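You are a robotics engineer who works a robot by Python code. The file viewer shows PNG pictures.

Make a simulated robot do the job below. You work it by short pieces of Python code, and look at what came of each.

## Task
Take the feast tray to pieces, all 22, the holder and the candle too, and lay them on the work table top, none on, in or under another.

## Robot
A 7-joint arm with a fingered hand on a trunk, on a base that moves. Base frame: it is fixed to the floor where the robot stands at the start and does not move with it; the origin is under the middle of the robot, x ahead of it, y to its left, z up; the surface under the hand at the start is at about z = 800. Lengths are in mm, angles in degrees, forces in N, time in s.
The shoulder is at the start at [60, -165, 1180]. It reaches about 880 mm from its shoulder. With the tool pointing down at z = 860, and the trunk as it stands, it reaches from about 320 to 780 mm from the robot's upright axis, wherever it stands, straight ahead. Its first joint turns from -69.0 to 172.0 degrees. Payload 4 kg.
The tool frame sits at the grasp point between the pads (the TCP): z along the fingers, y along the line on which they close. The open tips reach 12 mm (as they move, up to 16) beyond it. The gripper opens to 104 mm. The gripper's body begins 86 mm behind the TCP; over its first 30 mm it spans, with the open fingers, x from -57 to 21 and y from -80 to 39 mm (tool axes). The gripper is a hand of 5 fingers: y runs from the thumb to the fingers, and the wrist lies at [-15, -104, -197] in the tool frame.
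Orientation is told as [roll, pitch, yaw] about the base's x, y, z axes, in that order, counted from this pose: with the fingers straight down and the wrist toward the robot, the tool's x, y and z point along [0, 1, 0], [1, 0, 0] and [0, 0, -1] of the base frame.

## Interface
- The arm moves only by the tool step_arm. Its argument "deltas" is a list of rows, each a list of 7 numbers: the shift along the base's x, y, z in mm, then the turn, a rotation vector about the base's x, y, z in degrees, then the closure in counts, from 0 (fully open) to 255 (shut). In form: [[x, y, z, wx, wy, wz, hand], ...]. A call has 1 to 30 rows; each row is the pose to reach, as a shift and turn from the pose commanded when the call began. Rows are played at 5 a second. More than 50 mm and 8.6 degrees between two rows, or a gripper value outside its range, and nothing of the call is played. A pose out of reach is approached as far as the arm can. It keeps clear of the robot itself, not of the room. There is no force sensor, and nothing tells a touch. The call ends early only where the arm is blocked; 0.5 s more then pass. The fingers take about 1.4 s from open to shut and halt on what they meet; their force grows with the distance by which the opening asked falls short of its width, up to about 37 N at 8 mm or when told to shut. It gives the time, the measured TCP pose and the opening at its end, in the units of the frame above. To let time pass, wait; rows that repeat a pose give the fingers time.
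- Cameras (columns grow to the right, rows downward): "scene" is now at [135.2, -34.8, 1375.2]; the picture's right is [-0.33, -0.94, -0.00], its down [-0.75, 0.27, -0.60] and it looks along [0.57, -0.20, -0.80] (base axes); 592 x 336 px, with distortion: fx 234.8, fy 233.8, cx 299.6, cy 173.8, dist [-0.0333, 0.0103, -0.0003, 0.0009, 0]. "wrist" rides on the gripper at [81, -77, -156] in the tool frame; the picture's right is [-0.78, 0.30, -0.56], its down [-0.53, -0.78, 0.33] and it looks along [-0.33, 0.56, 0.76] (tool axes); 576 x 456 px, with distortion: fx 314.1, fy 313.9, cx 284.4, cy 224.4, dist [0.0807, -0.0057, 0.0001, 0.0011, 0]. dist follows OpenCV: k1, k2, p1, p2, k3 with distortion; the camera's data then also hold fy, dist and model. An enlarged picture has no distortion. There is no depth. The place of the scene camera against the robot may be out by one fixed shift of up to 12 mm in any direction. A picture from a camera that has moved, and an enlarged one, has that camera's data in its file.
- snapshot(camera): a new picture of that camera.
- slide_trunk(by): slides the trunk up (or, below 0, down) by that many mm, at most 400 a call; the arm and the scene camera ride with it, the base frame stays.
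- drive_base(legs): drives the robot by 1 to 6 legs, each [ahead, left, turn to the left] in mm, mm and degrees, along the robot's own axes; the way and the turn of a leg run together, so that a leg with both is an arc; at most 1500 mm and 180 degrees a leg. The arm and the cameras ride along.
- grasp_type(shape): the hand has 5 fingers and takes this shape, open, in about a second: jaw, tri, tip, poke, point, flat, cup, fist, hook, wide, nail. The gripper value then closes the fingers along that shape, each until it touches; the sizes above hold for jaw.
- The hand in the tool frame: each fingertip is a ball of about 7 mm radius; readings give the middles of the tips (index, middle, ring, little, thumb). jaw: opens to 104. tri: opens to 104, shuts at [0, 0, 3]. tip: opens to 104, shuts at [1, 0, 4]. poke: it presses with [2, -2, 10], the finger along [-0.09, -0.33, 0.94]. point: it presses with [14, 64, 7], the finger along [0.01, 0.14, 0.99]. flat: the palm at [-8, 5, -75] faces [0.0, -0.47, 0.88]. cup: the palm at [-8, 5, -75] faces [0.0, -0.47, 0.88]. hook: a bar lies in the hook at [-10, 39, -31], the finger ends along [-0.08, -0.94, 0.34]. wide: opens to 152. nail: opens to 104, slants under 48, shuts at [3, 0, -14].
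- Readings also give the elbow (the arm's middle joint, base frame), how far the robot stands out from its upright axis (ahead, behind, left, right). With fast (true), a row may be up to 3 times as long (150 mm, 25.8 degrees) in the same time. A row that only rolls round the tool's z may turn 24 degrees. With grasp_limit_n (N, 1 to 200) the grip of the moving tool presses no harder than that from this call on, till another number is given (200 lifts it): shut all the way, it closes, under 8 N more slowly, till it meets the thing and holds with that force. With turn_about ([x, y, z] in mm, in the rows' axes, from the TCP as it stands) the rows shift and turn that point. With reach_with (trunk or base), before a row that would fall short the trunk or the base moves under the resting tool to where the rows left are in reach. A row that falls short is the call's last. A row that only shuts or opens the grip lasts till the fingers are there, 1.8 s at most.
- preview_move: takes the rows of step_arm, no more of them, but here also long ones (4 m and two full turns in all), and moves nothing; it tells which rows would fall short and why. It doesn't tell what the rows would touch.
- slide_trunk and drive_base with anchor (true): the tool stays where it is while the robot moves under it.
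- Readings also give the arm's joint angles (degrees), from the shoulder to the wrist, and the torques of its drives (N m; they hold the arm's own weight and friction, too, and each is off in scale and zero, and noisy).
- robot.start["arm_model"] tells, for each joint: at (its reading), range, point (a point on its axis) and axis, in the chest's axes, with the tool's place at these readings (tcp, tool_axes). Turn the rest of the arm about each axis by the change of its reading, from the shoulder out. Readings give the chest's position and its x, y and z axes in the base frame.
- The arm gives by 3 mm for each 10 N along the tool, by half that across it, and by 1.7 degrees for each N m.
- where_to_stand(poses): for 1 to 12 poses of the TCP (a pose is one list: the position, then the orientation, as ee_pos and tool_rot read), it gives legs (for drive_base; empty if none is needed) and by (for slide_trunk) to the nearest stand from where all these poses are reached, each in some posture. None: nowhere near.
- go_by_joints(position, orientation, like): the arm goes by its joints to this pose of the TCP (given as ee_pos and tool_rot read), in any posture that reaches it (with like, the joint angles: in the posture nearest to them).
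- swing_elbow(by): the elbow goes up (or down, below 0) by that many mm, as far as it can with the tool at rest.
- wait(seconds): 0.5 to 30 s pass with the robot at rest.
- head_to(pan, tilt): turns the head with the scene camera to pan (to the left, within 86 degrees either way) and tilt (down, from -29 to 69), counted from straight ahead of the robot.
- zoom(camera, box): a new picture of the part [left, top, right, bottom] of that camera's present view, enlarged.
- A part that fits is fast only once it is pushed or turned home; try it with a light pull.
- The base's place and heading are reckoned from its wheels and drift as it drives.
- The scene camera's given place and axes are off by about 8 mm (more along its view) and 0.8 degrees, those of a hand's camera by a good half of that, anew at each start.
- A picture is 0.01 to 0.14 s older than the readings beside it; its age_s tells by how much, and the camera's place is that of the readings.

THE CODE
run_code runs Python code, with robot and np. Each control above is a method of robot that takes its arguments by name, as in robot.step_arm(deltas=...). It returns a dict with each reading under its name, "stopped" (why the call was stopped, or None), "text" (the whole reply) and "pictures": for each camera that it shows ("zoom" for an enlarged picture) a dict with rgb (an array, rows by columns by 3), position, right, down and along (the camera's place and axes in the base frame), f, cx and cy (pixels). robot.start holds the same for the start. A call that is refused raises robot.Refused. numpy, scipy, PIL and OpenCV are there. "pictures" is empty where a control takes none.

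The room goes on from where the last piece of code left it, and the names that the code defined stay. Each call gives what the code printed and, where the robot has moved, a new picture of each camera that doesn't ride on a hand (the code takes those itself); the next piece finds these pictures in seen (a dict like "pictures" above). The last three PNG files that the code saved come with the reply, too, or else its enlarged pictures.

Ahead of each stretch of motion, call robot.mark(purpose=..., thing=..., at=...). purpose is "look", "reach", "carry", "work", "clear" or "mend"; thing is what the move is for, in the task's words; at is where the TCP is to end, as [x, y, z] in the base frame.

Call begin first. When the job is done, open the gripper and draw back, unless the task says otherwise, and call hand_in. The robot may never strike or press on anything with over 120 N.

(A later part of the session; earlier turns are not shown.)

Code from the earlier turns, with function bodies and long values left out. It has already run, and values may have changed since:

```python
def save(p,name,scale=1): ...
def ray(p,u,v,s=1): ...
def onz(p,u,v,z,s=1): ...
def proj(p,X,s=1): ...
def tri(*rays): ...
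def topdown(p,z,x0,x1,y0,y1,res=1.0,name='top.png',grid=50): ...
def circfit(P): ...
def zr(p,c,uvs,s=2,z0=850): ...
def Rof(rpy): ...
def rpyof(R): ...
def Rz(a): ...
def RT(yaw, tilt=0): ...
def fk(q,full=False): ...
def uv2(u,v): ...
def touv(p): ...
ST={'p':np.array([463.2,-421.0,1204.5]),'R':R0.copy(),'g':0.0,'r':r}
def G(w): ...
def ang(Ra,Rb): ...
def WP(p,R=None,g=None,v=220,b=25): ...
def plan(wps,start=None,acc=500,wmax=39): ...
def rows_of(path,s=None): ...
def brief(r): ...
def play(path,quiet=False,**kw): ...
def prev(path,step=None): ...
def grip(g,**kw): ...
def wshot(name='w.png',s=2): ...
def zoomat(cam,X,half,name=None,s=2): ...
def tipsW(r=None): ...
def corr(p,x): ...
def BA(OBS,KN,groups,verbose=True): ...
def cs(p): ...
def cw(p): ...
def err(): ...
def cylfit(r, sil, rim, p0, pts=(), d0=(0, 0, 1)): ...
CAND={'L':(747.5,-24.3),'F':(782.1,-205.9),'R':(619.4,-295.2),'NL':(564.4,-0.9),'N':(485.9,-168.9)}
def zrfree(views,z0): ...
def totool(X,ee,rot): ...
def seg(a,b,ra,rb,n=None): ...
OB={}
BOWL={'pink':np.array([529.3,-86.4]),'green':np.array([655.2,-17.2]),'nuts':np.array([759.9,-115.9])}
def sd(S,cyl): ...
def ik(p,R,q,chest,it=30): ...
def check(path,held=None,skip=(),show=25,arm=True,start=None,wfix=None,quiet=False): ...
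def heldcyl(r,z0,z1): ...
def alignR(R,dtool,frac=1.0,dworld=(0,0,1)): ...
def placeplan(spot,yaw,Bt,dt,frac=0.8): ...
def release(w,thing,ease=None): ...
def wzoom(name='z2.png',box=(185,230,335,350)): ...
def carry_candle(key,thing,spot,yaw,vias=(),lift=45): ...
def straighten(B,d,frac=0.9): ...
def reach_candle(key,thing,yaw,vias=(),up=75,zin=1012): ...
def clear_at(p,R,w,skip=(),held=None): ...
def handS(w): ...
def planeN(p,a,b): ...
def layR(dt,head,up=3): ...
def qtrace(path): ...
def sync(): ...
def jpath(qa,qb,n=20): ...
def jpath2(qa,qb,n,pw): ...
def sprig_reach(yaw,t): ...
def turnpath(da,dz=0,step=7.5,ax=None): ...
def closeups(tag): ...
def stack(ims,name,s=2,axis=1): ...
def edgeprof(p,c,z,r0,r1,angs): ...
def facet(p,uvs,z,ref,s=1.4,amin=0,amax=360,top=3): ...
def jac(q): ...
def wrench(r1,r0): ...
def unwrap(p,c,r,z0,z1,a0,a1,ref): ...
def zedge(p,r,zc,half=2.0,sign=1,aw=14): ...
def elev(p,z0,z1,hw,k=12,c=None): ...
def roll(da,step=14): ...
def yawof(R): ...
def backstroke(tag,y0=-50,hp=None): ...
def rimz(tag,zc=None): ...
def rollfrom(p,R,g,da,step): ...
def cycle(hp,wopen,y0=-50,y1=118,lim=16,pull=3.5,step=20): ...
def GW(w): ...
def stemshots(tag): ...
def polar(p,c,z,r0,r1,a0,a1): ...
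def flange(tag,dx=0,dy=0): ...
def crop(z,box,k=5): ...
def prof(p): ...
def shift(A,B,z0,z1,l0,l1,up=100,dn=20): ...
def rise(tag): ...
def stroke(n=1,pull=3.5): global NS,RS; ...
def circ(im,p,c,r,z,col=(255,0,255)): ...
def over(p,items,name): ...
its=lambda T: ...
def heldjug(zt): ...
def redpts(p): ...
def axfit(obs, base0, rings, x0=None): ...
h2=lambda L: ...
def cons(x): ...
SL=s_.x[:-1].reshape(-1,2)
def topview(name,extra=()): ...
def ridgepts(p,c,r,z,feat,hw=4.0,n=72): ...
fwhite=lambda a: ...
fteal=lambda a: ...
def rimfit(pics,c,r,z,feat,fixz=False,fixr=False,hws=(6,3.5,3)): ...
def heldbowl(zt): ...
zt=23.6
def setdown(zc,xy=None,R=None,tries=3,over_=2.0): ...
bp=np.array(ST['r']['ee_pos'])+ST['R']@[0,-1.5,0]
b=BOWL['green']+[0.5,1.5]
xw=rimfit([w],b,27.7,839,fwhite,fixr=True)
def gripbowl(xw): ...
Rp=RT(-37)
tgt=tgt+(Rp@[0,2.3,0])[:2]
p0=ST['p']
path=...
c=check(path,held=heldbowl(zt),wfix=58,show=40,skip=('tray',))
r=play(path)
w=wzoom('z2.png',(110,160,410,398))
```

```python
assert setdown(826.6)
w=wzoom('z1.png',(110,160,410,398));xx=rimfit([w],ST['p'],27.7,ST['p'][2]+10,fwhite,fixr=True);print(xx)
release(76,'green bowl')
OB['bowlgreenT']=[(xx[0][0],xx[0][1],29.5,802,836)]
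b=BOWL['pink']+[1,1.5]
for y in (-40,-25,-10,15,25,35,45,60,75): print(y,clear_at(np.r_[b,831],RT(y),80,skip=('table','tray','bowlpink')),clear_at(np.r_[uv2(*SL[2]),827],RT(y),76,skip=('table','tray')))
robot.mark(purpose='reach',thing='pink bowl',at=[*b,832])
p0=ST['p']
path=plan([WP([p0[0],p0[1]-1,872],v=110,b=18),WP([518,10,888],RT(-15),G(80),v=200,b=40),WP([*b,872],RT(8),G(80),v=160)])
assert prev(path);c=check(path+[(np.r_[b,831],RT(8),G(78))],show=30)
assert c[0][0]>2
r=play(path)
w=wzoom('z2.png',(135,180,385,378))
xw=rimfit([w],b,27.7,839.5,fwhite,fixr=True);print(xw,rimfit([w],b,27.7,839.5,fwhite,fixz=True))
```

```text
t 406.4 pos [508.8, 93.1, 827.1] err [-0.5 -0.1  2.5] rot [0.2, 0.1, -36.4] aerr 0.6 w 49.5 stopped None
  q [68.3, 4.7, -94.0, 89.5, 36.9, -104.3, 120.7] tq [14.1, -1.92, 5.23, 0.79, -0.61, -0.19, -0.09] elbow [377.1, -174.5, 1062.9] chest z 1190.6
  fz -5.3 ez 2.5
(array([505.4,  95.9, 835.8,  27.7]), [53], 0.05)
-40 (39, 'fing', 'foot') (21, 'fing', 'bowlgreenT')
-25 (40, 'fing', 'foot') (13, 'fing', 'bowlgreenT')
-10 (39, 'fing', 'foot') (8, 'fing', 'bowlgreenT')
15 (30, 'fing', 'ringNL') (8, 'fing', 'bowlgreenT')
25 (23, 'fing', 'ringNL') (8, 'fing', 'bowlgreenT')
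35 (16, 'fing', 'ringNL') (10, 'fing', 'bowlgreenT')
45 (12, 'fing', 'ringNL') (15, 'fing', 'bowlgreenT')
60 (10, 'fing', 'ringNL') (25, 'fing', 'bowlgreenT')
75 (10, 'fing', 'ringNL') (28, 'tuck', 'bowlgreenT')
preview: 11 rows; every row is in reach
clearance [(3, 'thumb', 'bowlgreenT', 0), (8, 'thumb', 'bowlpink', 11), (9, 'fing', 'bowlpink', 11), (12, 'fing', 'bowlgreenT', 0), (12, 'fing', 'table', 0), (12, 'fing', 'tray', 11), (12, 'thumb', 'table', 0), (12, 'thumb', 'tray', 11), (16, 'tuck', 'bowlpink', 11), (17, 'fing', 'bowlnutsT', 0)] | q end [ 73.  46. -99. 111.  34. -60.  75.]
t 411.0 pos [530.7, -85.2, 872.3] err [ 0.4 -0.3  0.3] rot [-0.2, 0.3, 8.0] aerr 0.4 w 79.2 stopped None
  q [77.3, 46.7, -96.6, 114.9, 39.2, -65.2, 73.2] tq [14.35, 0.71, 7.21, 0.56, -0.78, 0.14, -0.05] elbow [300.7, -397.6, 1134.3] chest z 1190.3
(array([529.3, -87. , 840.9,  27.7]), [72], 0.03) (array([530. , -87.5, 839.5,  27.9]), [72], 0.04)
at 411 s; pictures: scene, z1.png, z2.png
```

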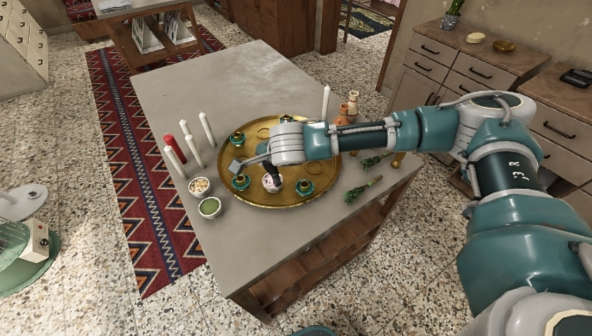

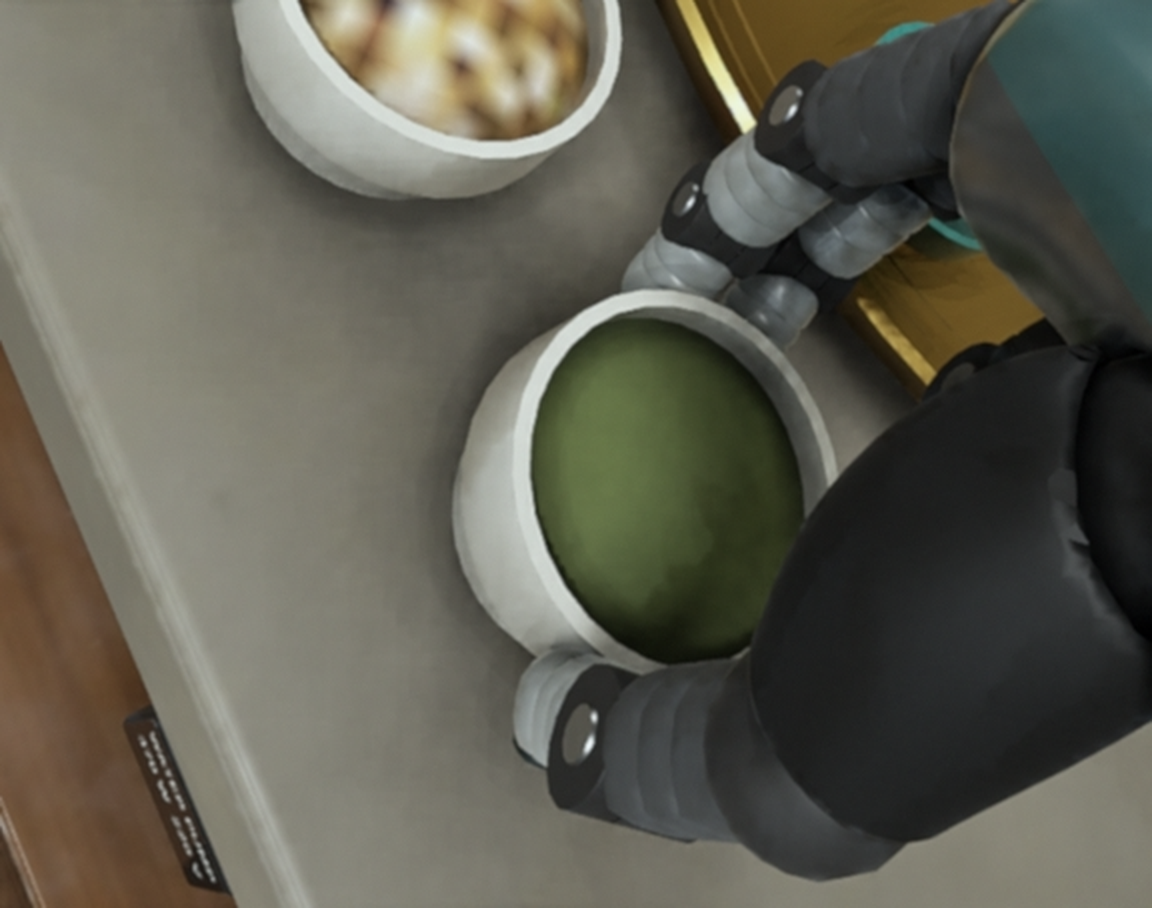

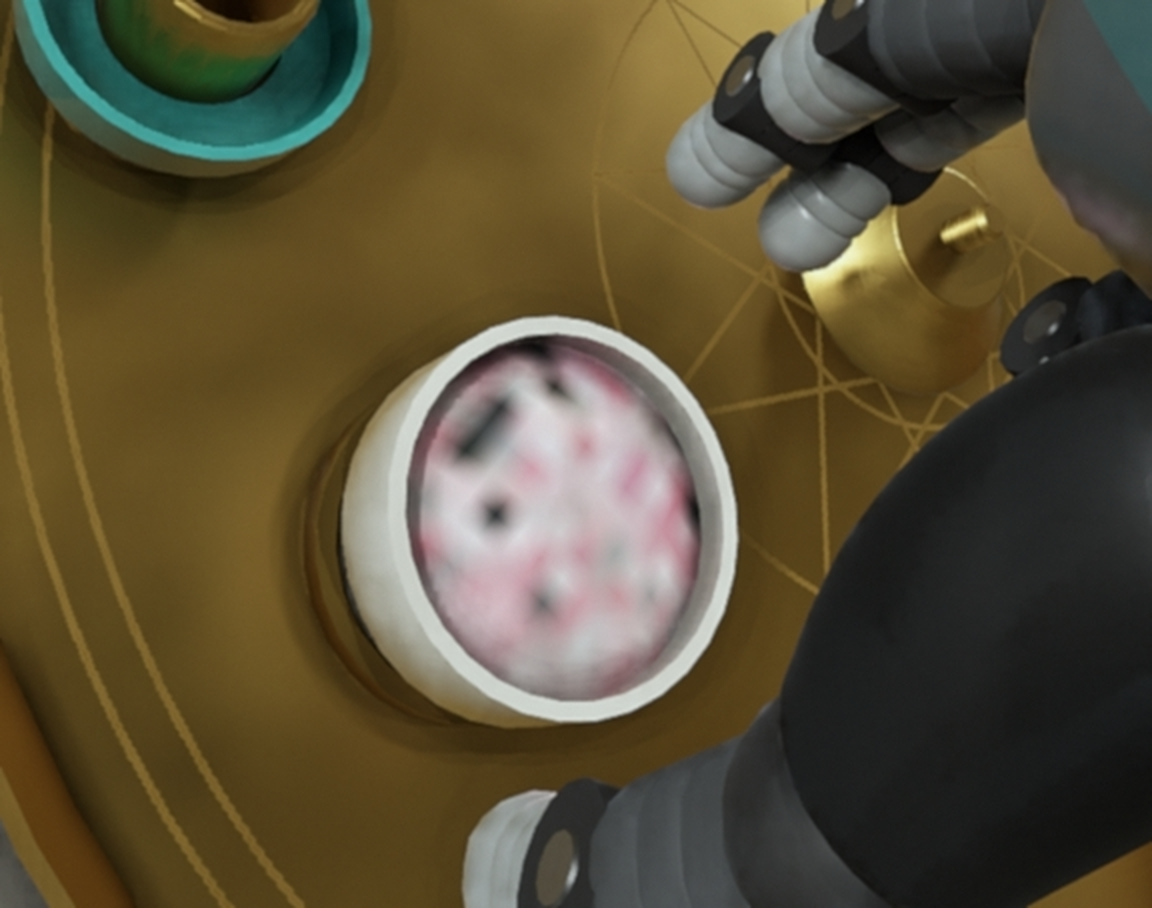

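```python
zg=gripbowl(xw[0]-np.r_[(ST['R']@[0,1.5,0]),0])
OB.pop('bowlpink');SL[2]=(-156,272)
tgt=uv2(*SL[2]);Rp=RT(52);tgt=tgt+(Rp@[0,2.5,0])[:2];p0=ST['p']
path=plan([WP(p0+[0,0,12],v=45,b=5),WP(p0+[-8,6,50],RT(10),v=120,b=22),WP([tgt[0]+4,tgt[1]-8,875],RT(50),v=180,b=24),WP([*tgt,835],Rp,v=100)],acc=350)
assert prev(path);c=check(path,held=heldbowl(zt),wfix=58,show=40,skip=('tray',))
assert all(k[0]>12 for k in c if k[2]!='table')
robot.mark(purpose='carry',thing='pink bowl',at=[*tgt,827])
r=play(path);print(r['fingertips'])
w=wzoom('z2.png',(110,160,410,398))
print(rimfit([w],ST['p'],27.7,ST['p'][2]+8,fwhite,fixr=True))
```

```text
t 414.0 pos [529.0, -86.8, 830.6] err [-0.9 -0.  -0.9] rot [-0.2, 0.3, 8.0] aerr 0.4 w 51.6 stopped None
  q [73.2, 45.8, -98.8, 111.8, 33.7, -61.6, 75.4] tq [13.9, 1.72, 6.76, 1.52, -0.72, 0.13, -0.1] elbow [301.3, -394.2, 1118.5] chest z 1192.4
[[9.5, 33.3, 4.2], [-7.8, 33.7, 3.8], [-25.7, -7.2, -61.1], [-35.7, -6.2, -66.6], [0.2, -34.0, 3.6]]
(array([526.9, -86.7, 841.2,  27.7]), [54], 0.07)
preview: 13 rows; every row is in reach
clearance [(5, 'held', 'table', 0), (18, 'fing', 'table', 0), (18, 'thumb', 'table', 0), (19, 'fing', 'bowlgreenT', 12), (27, 'held', 'bowlgreenT', 12), (32, 'tuck', 'bowlgreenT', 12), (35, 'fing', 'sockNL', 5), (37, 'held', 'ringN', 0), (37, 'held', 'ringNL', 0), (38, 'fing', 'ringNL', 0)] | q end [  75.   30. -104.  117.   39.  -51.   52.]
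t 417.1 pos [418.5, 85.0, 835.6] err [-1.5  0.1  0.6] rot [0.1, 0.0, 52.2] aerr 0.2 w 50.8 stopped None
  q [75.3, 29.8, -103.4, 117.3, 39.7, -51.4, 51.9] tq [14.51, 0.4, 7.22, 1.82, -0.77, 0.49, -0.05] elbow [352.3, -315.1, 1108.4] chest z 1190.0
[[8.5, 32.3, 3.4], [-7.5, 33.0, 4.1], [-24.7, -4.9, -65.6], [-36.6, -6.5, -69.9], [0.2, -34.0, 3.6]]
(array([416.3,  83.7, 846.8,  27.7]), [56], 0.16)
at 417 s; pictures: scene, z1.png, z2.png
```

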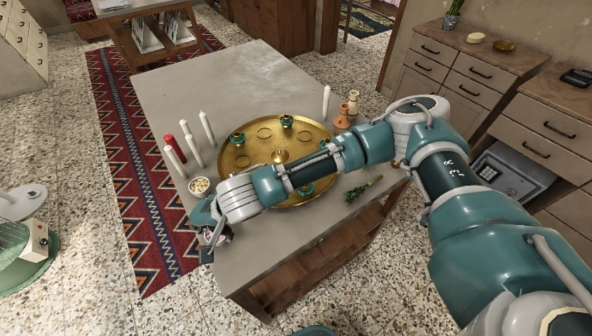

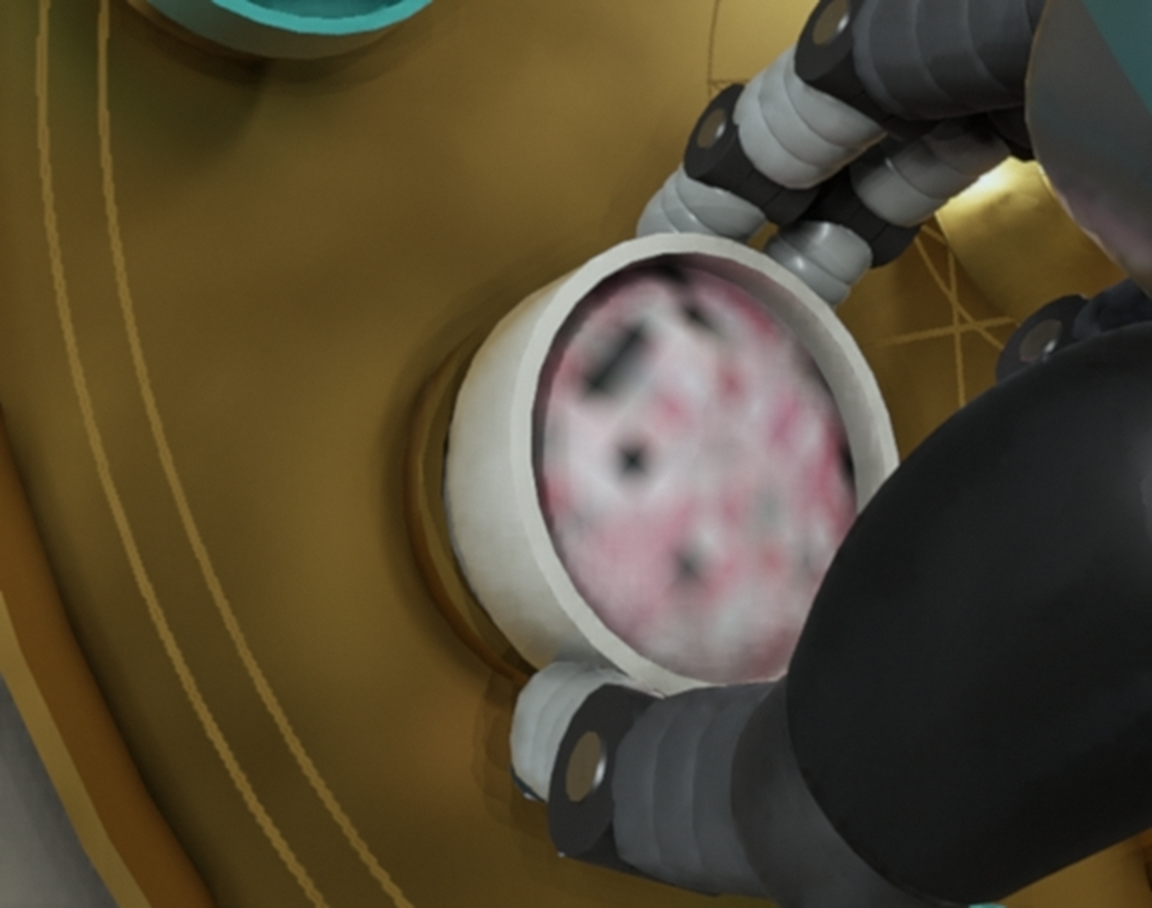

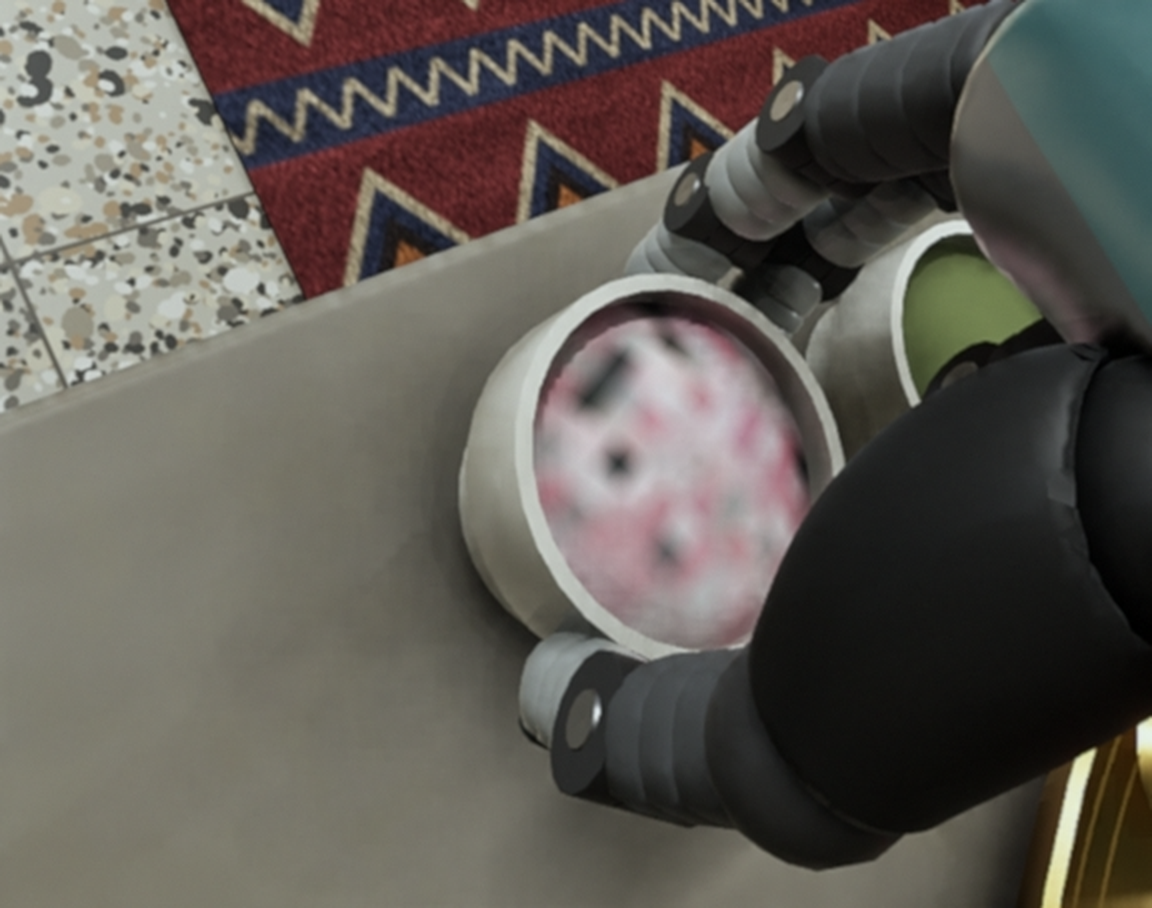

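```python
assert setdown(825.6)
w=wzoom('z1.png',(110,160,410,398));xx=rimfit([w],ST['p'],27.7,ST['p'][2]+10,fwhite,fixr=True);print(xx)
release(76,'pink bowl')
OB['bowlpinkT']=[(xx[0][0],xx[0][1],29.5,802,836)]
b=np.array(CAND['NL'])+[0.5,0.5]
robot.mark(purpose='reach',thing='drip ring',at=[*b,829])
p0=ST['p']
path=plan([WP([p0[0],p0[1]-1,874],v=110,b=18),WP([500,35,885],RT(42),G(74),v=200,b=40),WP([*b,868],RT(36),G(74),v=160)])
assert prev(path);c=check(path+[(np.r_[b,829],RT(36),G(68))],show=30)
assert c[0][0]>2
r=play(path)
w=wzoom('z2.png',(135,180,385,378));zs=cs(zoomat('scene',[*b,835],18,'z.png'))
print(rimfit([w],b,25,828,fteal),rimfit([w],b,25,828,fteal,fixz=True),rimfit([zs],b,25,828,fteal,fixz=True),rimfit([w,zs],b,25,828,fteal))
```

```text
t 418.0 pos [419.8, 86.2, 827.0] err [-0.2  1.3  3.4] rot [0.1, -0.1, 52.1] aerr 0.2 w 50.8 stopped None
  q [74.4, 29.3, -104.6, 116.0, 37.9, -50.2, 52.7] tq [13.15, -0.32, 5.57, 0.88, -0.43, 0.3, -0.19] elbow [351.0, -313.2, 1106.2] chest z 1192.8
  fz -5.2 ez 3.4
(array([417.4,  84.5, 835. ,  27.7]), [56], 0.1)
preview: 9 rows; every row is in reach
clearance [(6, 'thumb', 'bowlpinkT', 0), (7, 'thumb', 'ringNL', 9), (9, 'fing', 'bowlpinkT', 0), (10, 'fing', 'ringNL', 9), (10, 'fing', 'tray', 9), (10, 'thumb', 'tray', 9), (12, 'fing', 'trayrim', 9), (13, 'fing', 'table', 9), (13, 'thumb', 'table', 9), (13, 'tuck', 'sockNL', 9)] | q end [  78.   35. -103.   97.   51.  -42.   44.]
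t 422.2 pos [564.0, 1.0, 868.6] err [-0.9  1.4  0.6] rot [0.0, -0.1, 36.2] aerr 0.2 w 74.8 stopped None
  q [82.9, 35.8, -101.4, 100.7, 55.7, -45.7, 43.4] tq [16.05, 0.16, 7.53, 0.39, -0.63, 0.46, -0.07] elbow [342.8, -348.0, 1147.8] chest z 1187.2
(array([561.9,  -2.3, 828.9,  24.8]), [72], 0.05) (array([562.4,  -2.4, 828. ,  24.9]), [72], 0.06) (array([565.2,  -0.1, 828. ,  24.9]), [54], 0.05) (array([557.2,  -0.7, 838.2,  24.3]), [72, 54], 0.2)
at 422 s; pictures: scene, z1.png, z2.png, z.png
```

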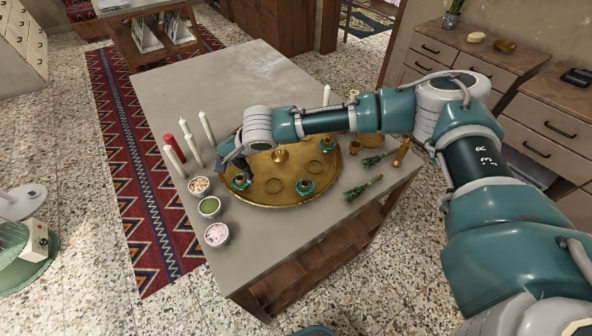

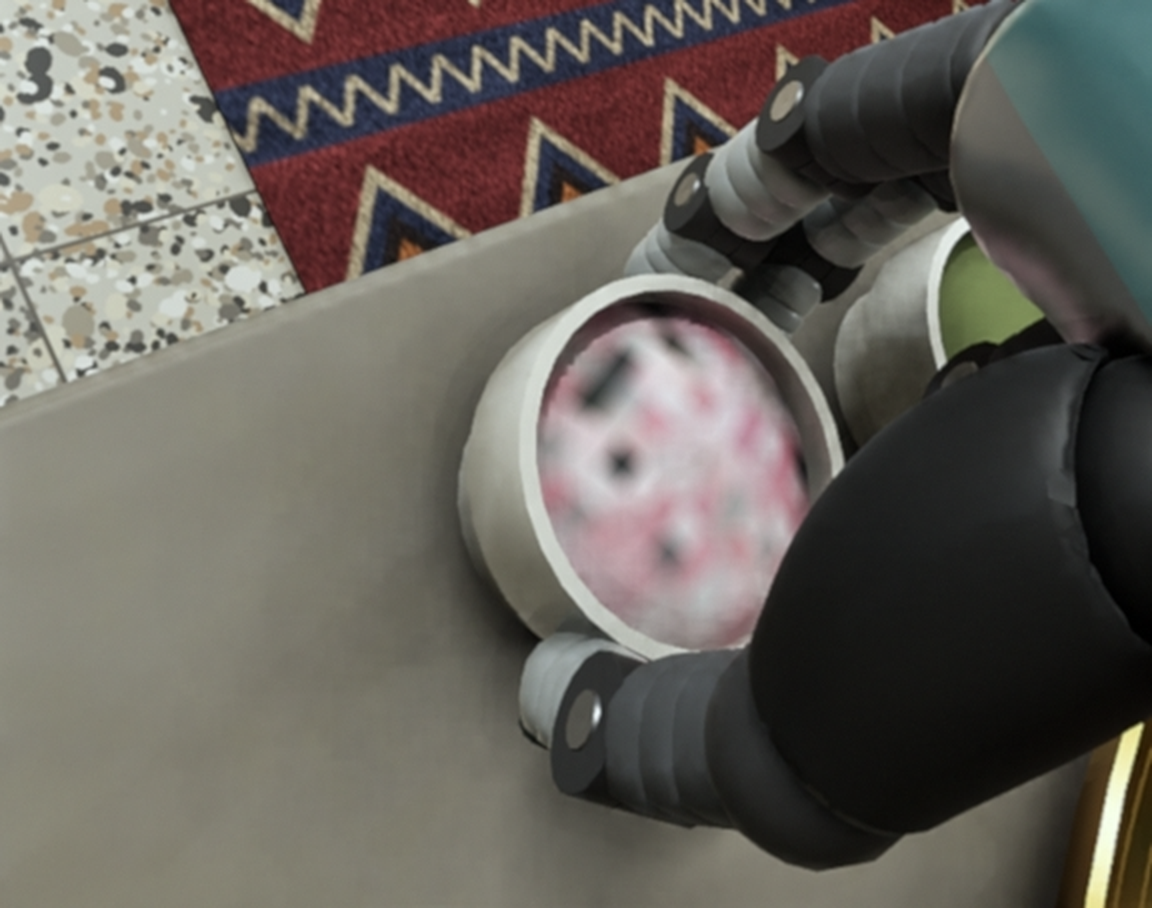

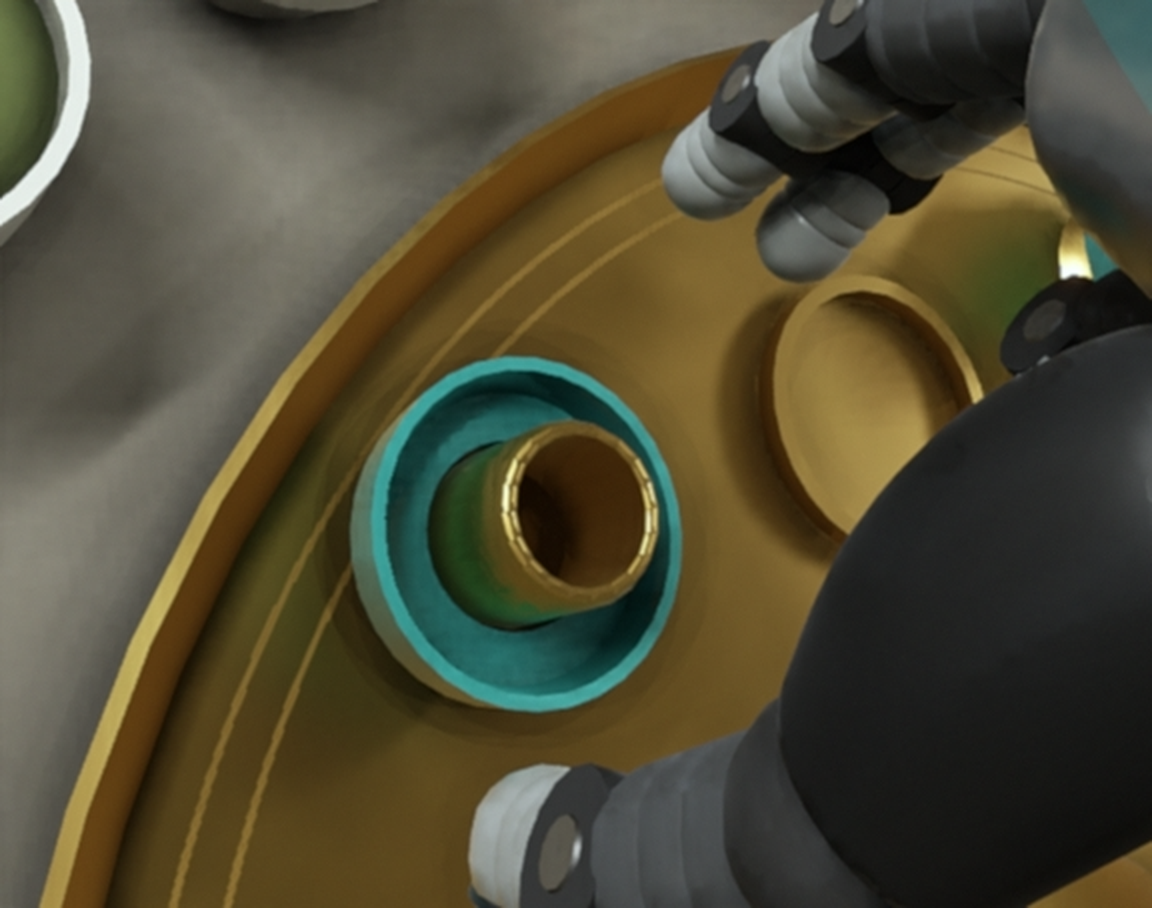

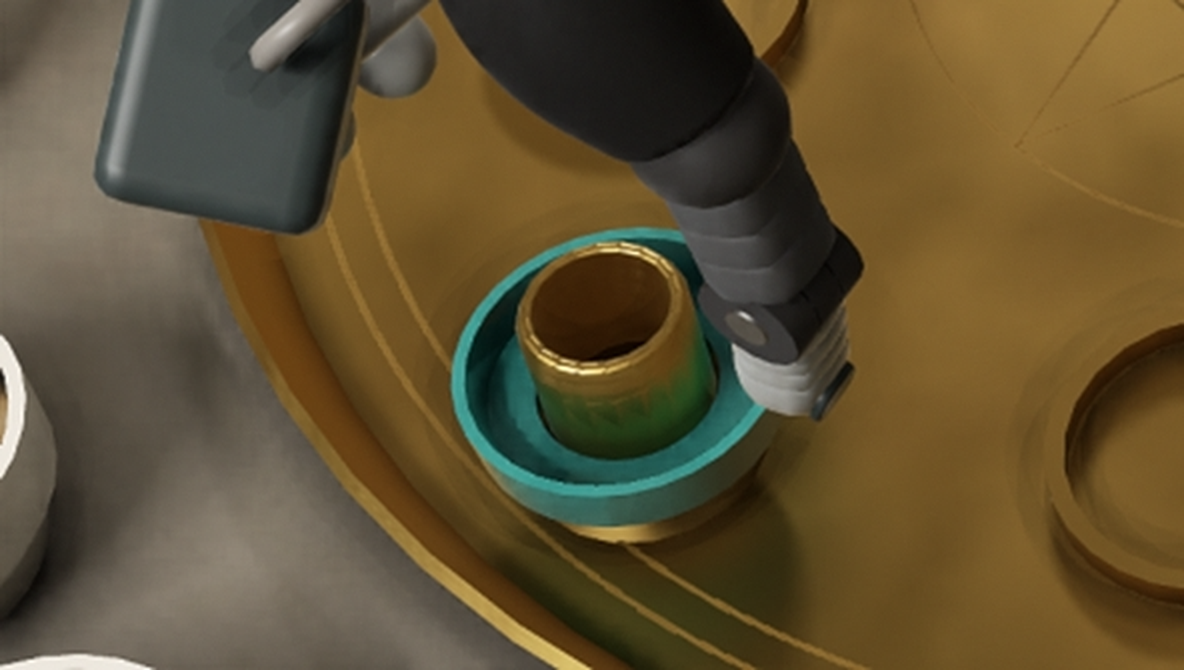

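```python
def gripring(xw,zg=828.8,lim=8):
    gp=np.r_[xw[:2],zg]+ST['R']@[0,1.5,0];gp[:2]-=err()[:2]*0.4
    path=plan([WP([gp[0],gp[1],848],v=70,b=6),WP(gp,g=G(66),v=60)]);c=check(path,show=12)
    r=play(path+[(gp,ST['R'],255)],grasp_limit_n=lim);print(r['fingertips'])
    w=wzoom('z1.png',(135,180,385,378));xg=rimfit([w],gp,24.85,828.5,fteal,fixr=True);print(xg)
    return r,xg
r,xg=gripring([562.1,-2.3])
zs=cs(zoomat('scene',[*b,835],18,'z.png'))
```

```text
clearance [(7, 'fing', 'ringNL', 3), (8, 'thumb', 'ringNL', 3), (10, 'fing', 'tray', 3), (10, 'thumb', 'tray', 3)] | q end [  79.   35. -103.   98.   52.  -42.   44.]
t 425.0 pos [563.0, -1.8, 828.0] err [-0.7  0.2 -0.8] rot [0.0, -0.1, 36.2] aerr 0.2 w 45.8 stopped None
  q [78.3, 35.1, -101.9, 98.2, 51.0, -43.0, 44.4] tq [15.86, 0.77, 7.05, 0.97, -0.43, 0.37, -0.09] elbow [342.1, -345.0, 1124.8] chest z 1187.2
[[9.1, 30.0, 4.0], [-9.4, 31.1, 4.4], [-25.9, -7.4, -59.6], [-36.3, -7.9, -65.7], [0.5, -28.6, 1.9]]
(array([561.2,  -1.5, 829.9,  24.8]), [57], 0.09)
at 425 s; pictures: scene, z1.png, z.png
```

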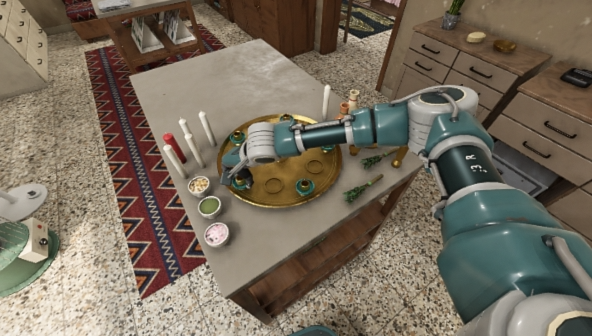

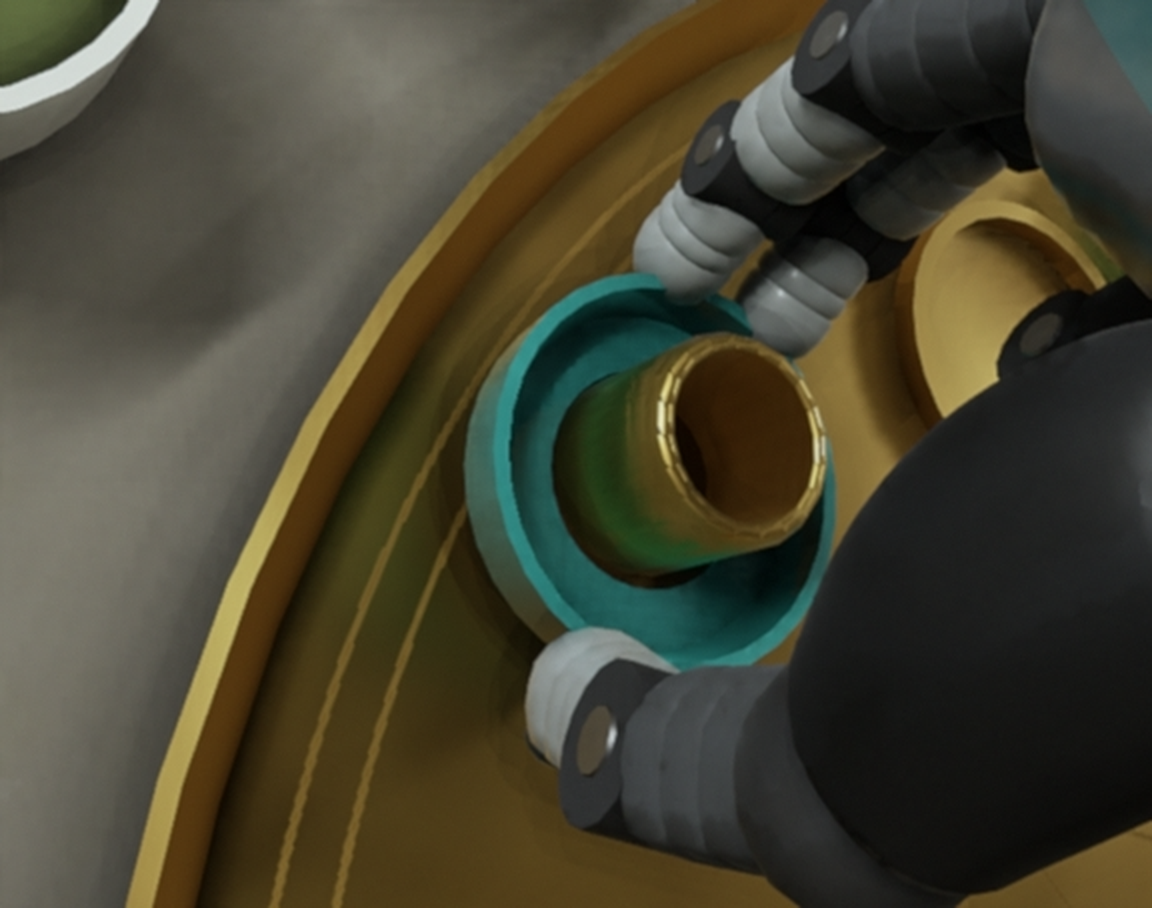

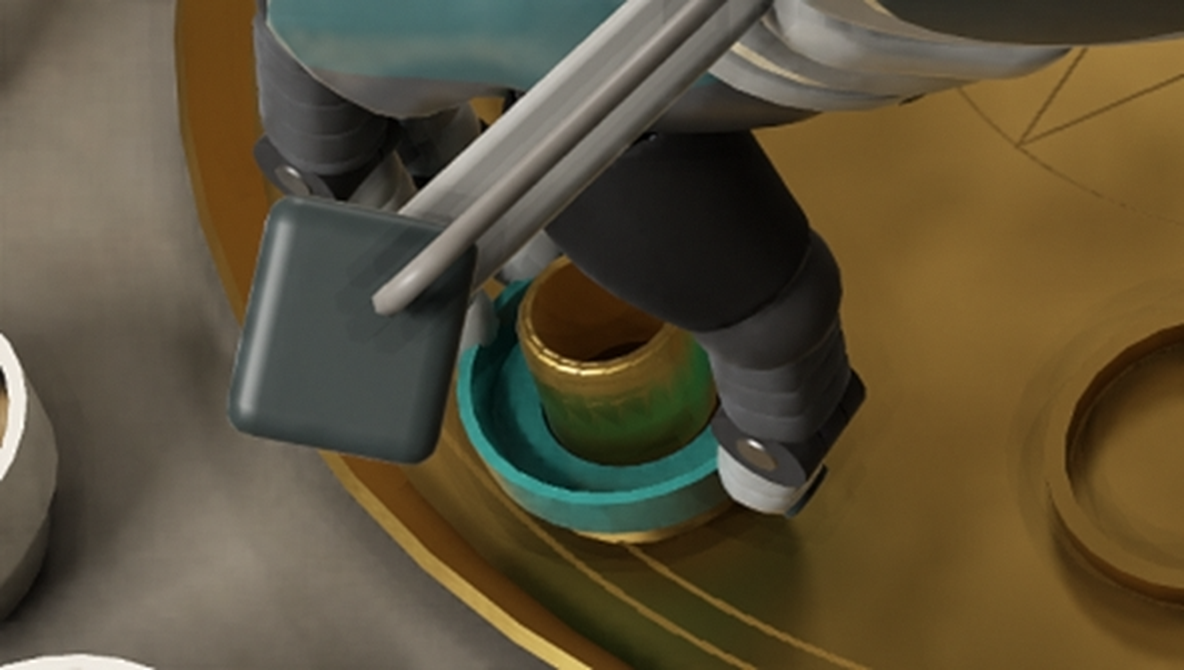

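```python
tgt=uv2(*SL[4]);print(tgt)
for y in (30,45,60,75,90): print(y,[clear_at(np.r_[uv2(*SL[k]),817],RT(y),66,skip=('table','tray')) for k in (3,4)])
robot.mark(purpose='carry',thing='drip ring',at=[*tgt,817])
p0=ST['p']
r=play(plan([WP(p0+[0,0,8],v=25,b=2),WP(p0+[0,0,32],v=55)]));print(r['fingertips'])
w=wzoom('z2.png',(135,180,385,378));zs=cs(zoomat('scene',[*b,845],18,'z.png'))
print(rimfit([w],ST['p'],24.85,ST['p'][2]+1,fteal,fixr=True))
```

```text
[341.1  67.1]
30 [(17, 'fing', 'bowlgreenT'), (-3, 'fing', 'bowlpinkT')]
45 [(16, 'fing', 'bowlgreenT'), (1, 'fing', 'bowlpinkT')]
60 [(15, 'fing', 'bowlpinkT'), (10, 'fing', 'bowlpinkT')]
75 [(4, 'fing', 'bowlpinkT'), (14, 'tuck', 'bowlpinkT')]
90 [(-3, 'fing', 'bowlpinkT'), (16, 'tuck', 'bowlpinkT')]
t 426.5 pos [562.7, -2.6, 862.5] err [-1.  -0.6  1.7] rot [0.0, -0.1, 36.1] aerr 0.1 w 44.5 stopped None
  q [81.4, 36.0, -101.5, 100.4, 54.1, -45.0, 43.6] tq [16.71, 0.01, 7.48, -0.04, -0.49, 0.55, -0.14] elbow [340.8, -350.2, 1140.1] chest z 1191.3
[[9.1, 30.0, 4.0], [-9.4, 31.1, 4.4], [-25.0, -5.4, -65.4], [-37.1, -5.4, -69.7], [-0.1, -30.6, 3.4]]
(array([559.6,  -3.5, 859.1,  24.8]), [61], 0.13)
at 426 s; pictures: scene, z2.png, z.png
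```

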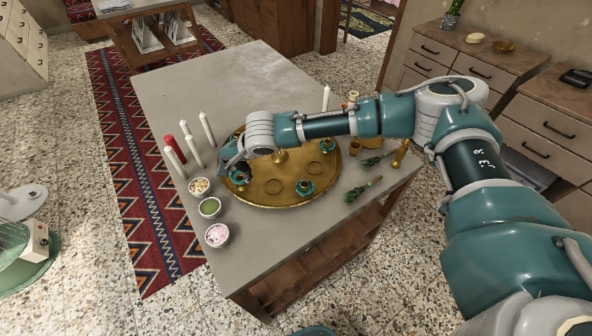

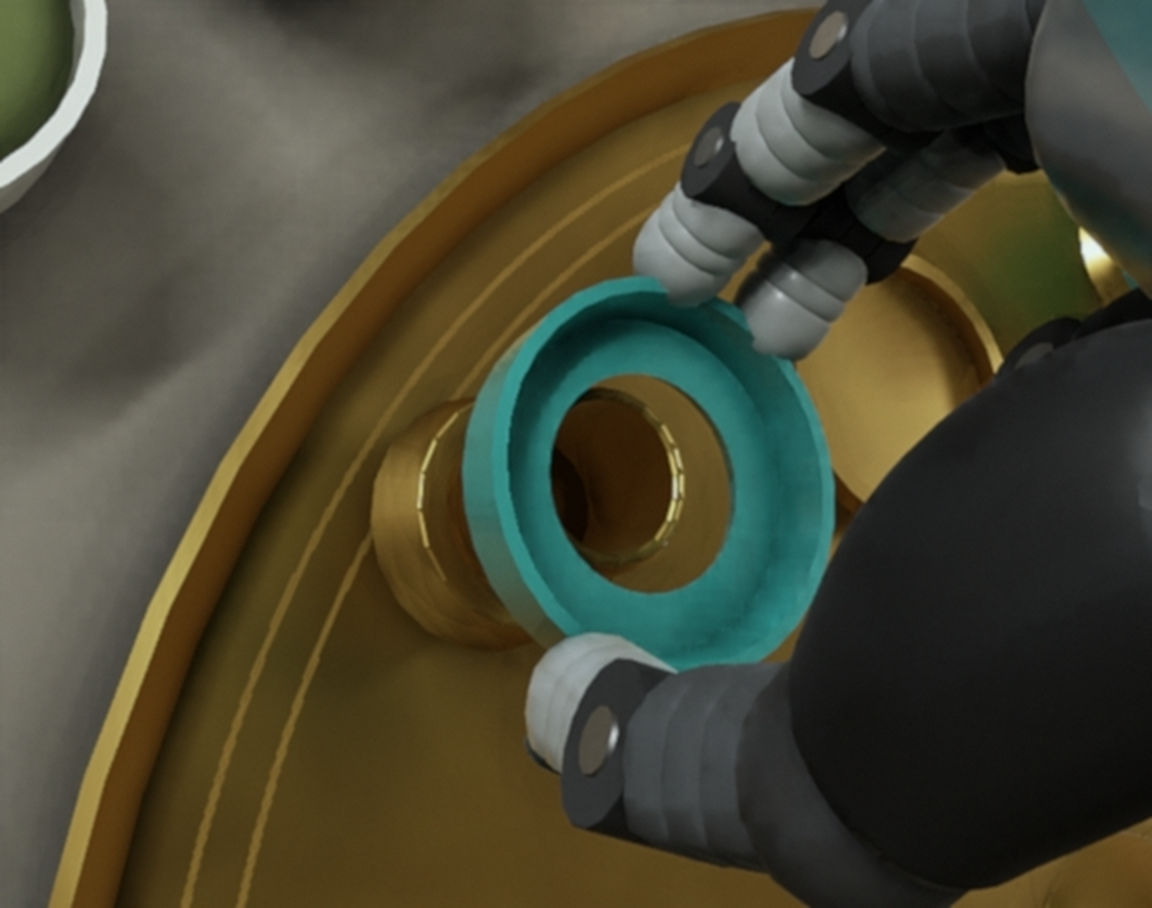

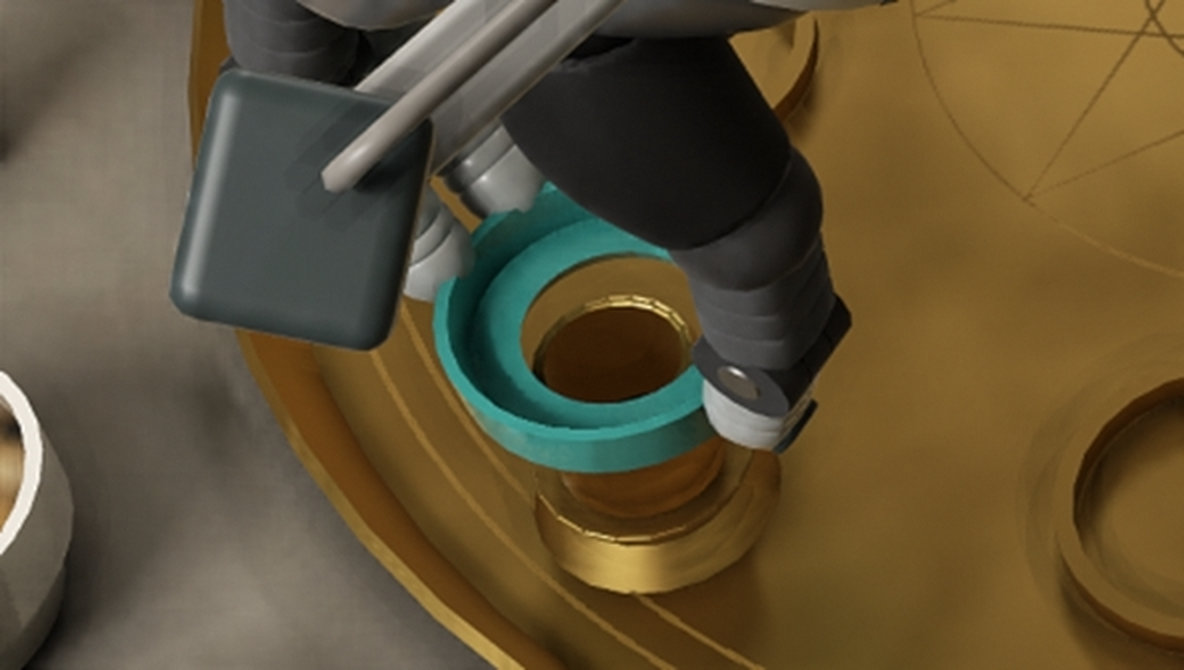

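```python
HR=[np.r_[20.5*np.cos(a),20.5*np.sin(a)-1.5,6,5.5] for a in np.arange(16)*np.pi/8]
OB.pop('ringNL');SL[4]=(-234,275)
Rp=RT(72);tgt=uv2(*SL[4])+(Rp@[0,2,0])[:2];p0=ST['p']
path=plan([WP([520,8,872],RT(42),v=190,b=25),WP([tgt[0]+4,tgt[1]-2,868],RT(70),v=210,b=28),WP([*tgt,825],Rp,v=100)],acc=420)
assert prev(path);c=check(path,held=HR,wfix=50,show=30,skip=('tray',))
assert all(k[0]>10 for k in c if k[2] not in('table','sockNL'))
r=play(path);print(r['fingertips'])
w=wzoom('z2.png',(110,160,410,398));zs=cs(zoomat('scene',[*tgt,820],30,'z.png'))
print(rimfit([w],ST['p'],24.85,ST['p'][2]-1,fteal,fixr=True))
```

```text
preview: 10 rows; every row is in reach
clearance [(6, 'held', 'sockNL', 0), (8, 'held', 'table', 9), (9, 'fing', 'table', 9), (9, 'thumb', 'table', 9), (12, 'fing', 'sockNL', 1), (18, 'fing', 'bowlpinkT', 9), (19, 'thumb', 'sockNL', 0), (19, 'tuck', 'bowlpinkT', 9), (20, 'held', 'bowlpinkT', 6), (28, 'fing', 'bowlgreenT', 3)] | q end [  75.   35. -109.  126.   42.  -42.   35.]
t 428.9 pos [341.8, 67.0, 825.9] err [-1.2 -0.4  0.9] rot [0.2, 0.2, 72.3] aerr 0.4 w 44.8 stopped None
  q [76.0, 34.6, -109.1, 126.1, 42.9, -43.7, 35.6] tq [12.41, 0.2, 6.36, 2.25, -0.49, 0.57, -0.05] elbow [337.7, -346.7, 1112.5] chest z 1189.7
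[[8.4, 29.8, 4.2], [-9.4, 31.1, 4.4], [-25.0, -5.4, -65.4], [-37.1, -5.4, -69.7], [-0.1, -30.6, 3.4]]
(array([340.6,  65.6, 826.4,  24.8]), [59], 0.07)
at 429 s; pictures: scene, z2.png, z.png
```

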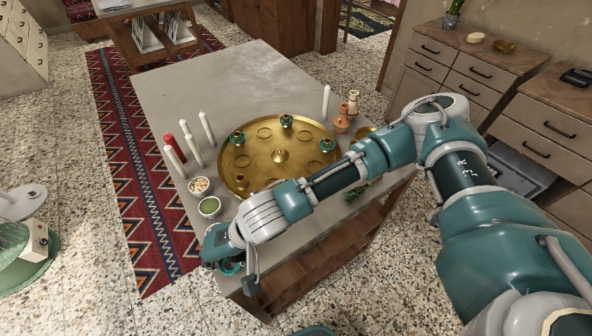

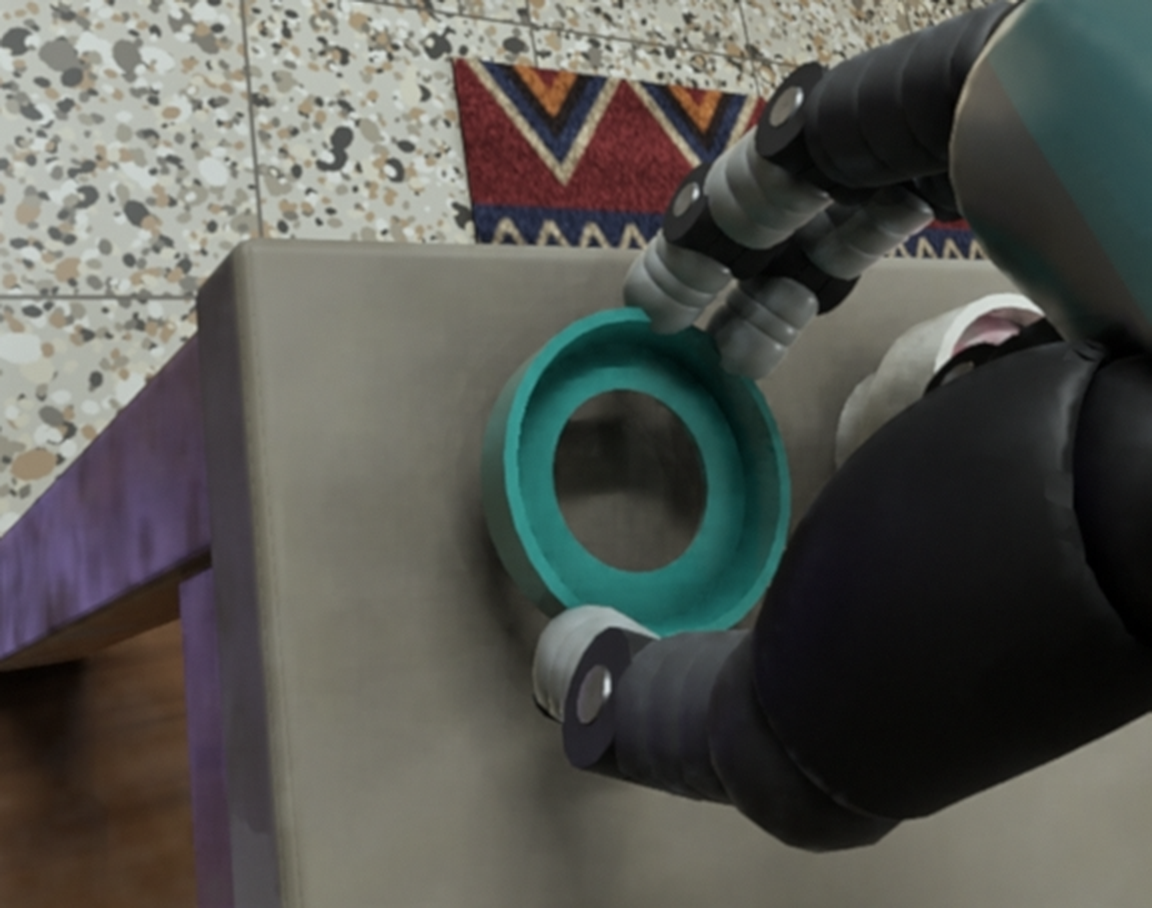

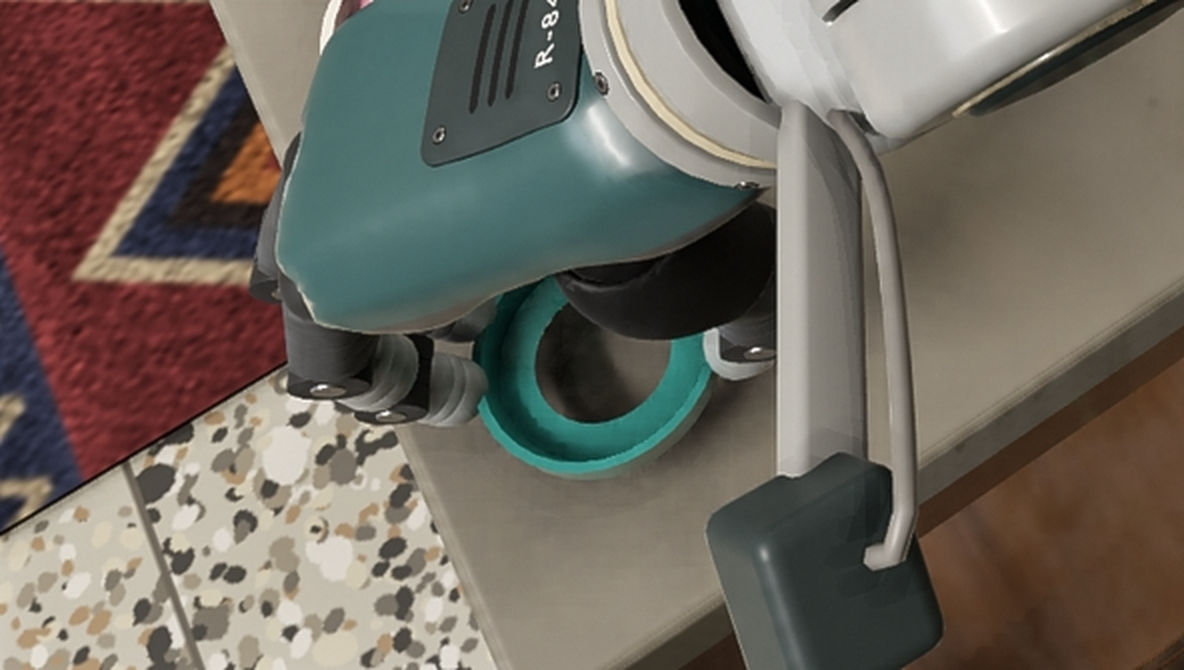

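```python
ok=setdown(816);print(ok)
w=wzoom('z2.png',(110,160,410,398));xx=rimfit([w],ST['p'],24.85,ST['p'][2]+2,fteal,fixr=True);print(xx,ST['r']['fingertips'])
```

```text
t 430.0 pos [342.2, 65.9, 815.6] err [-0.8 -1.5  1.6] rot [0.2, 0.2, 72.3] aerr 0.4 w 44.8 stopped None
  q [74.5, 34.5, -109.5, 124.9, 41.4, -42.9, 35.4] tq [12.35, 0.65, 5.95, 2.05, -0.57, 0.72, -0.14] elbow [337.1, -341.7, 1103.2] chest z 1189.7
  fz -1.4 ez 1.6
t 430.5 pos [342.4, 67.8, 814.1] err [-0.6  0.4  2.1] rot [0.2, 0.2, 72.2] aerr 0.3 w 44.8 stopped None
  q [74.2, 34.4, -109.5, 124.6, 41.2, -42.8, 35.4] tq [12.14, -0.04, 5.81, 2.13, -0.43, 0.71, -0.13] elbow [335.9, -340.5, 1104.6] chest z 1189.7
  fz -1.9 ez 2.1
t 431.0 pos [342.5, 66.5, 812.5] err [-0.5 -0.9  2.5] rot [0.2, 0.1, 72.3] aerr 0.4 w 44.6 stopped None
  q [73.9, 34.4, -109.5, 124.6, 40.9, -42.8, 35.4] tq [11.7, 0.19, 4.77, 1.95, -0.22, 0.34, -0.12] elbow [338.1, -340.4, 1100.3] chest z 1189.8
  fz -3.4 ez 2.5
True
(array([340.6,  66.2, 810.8,  24.8]), [60], 0.06) [[9.0, 29.7, 4.1], [-9.4, 31.1, 4.4], [-25.0, -5.4, -65.4], [-37.1, -5.4, -69.7], [-1.1, -29.1, 3.0]]
at 431 s; pictures: scene, z2.png
```

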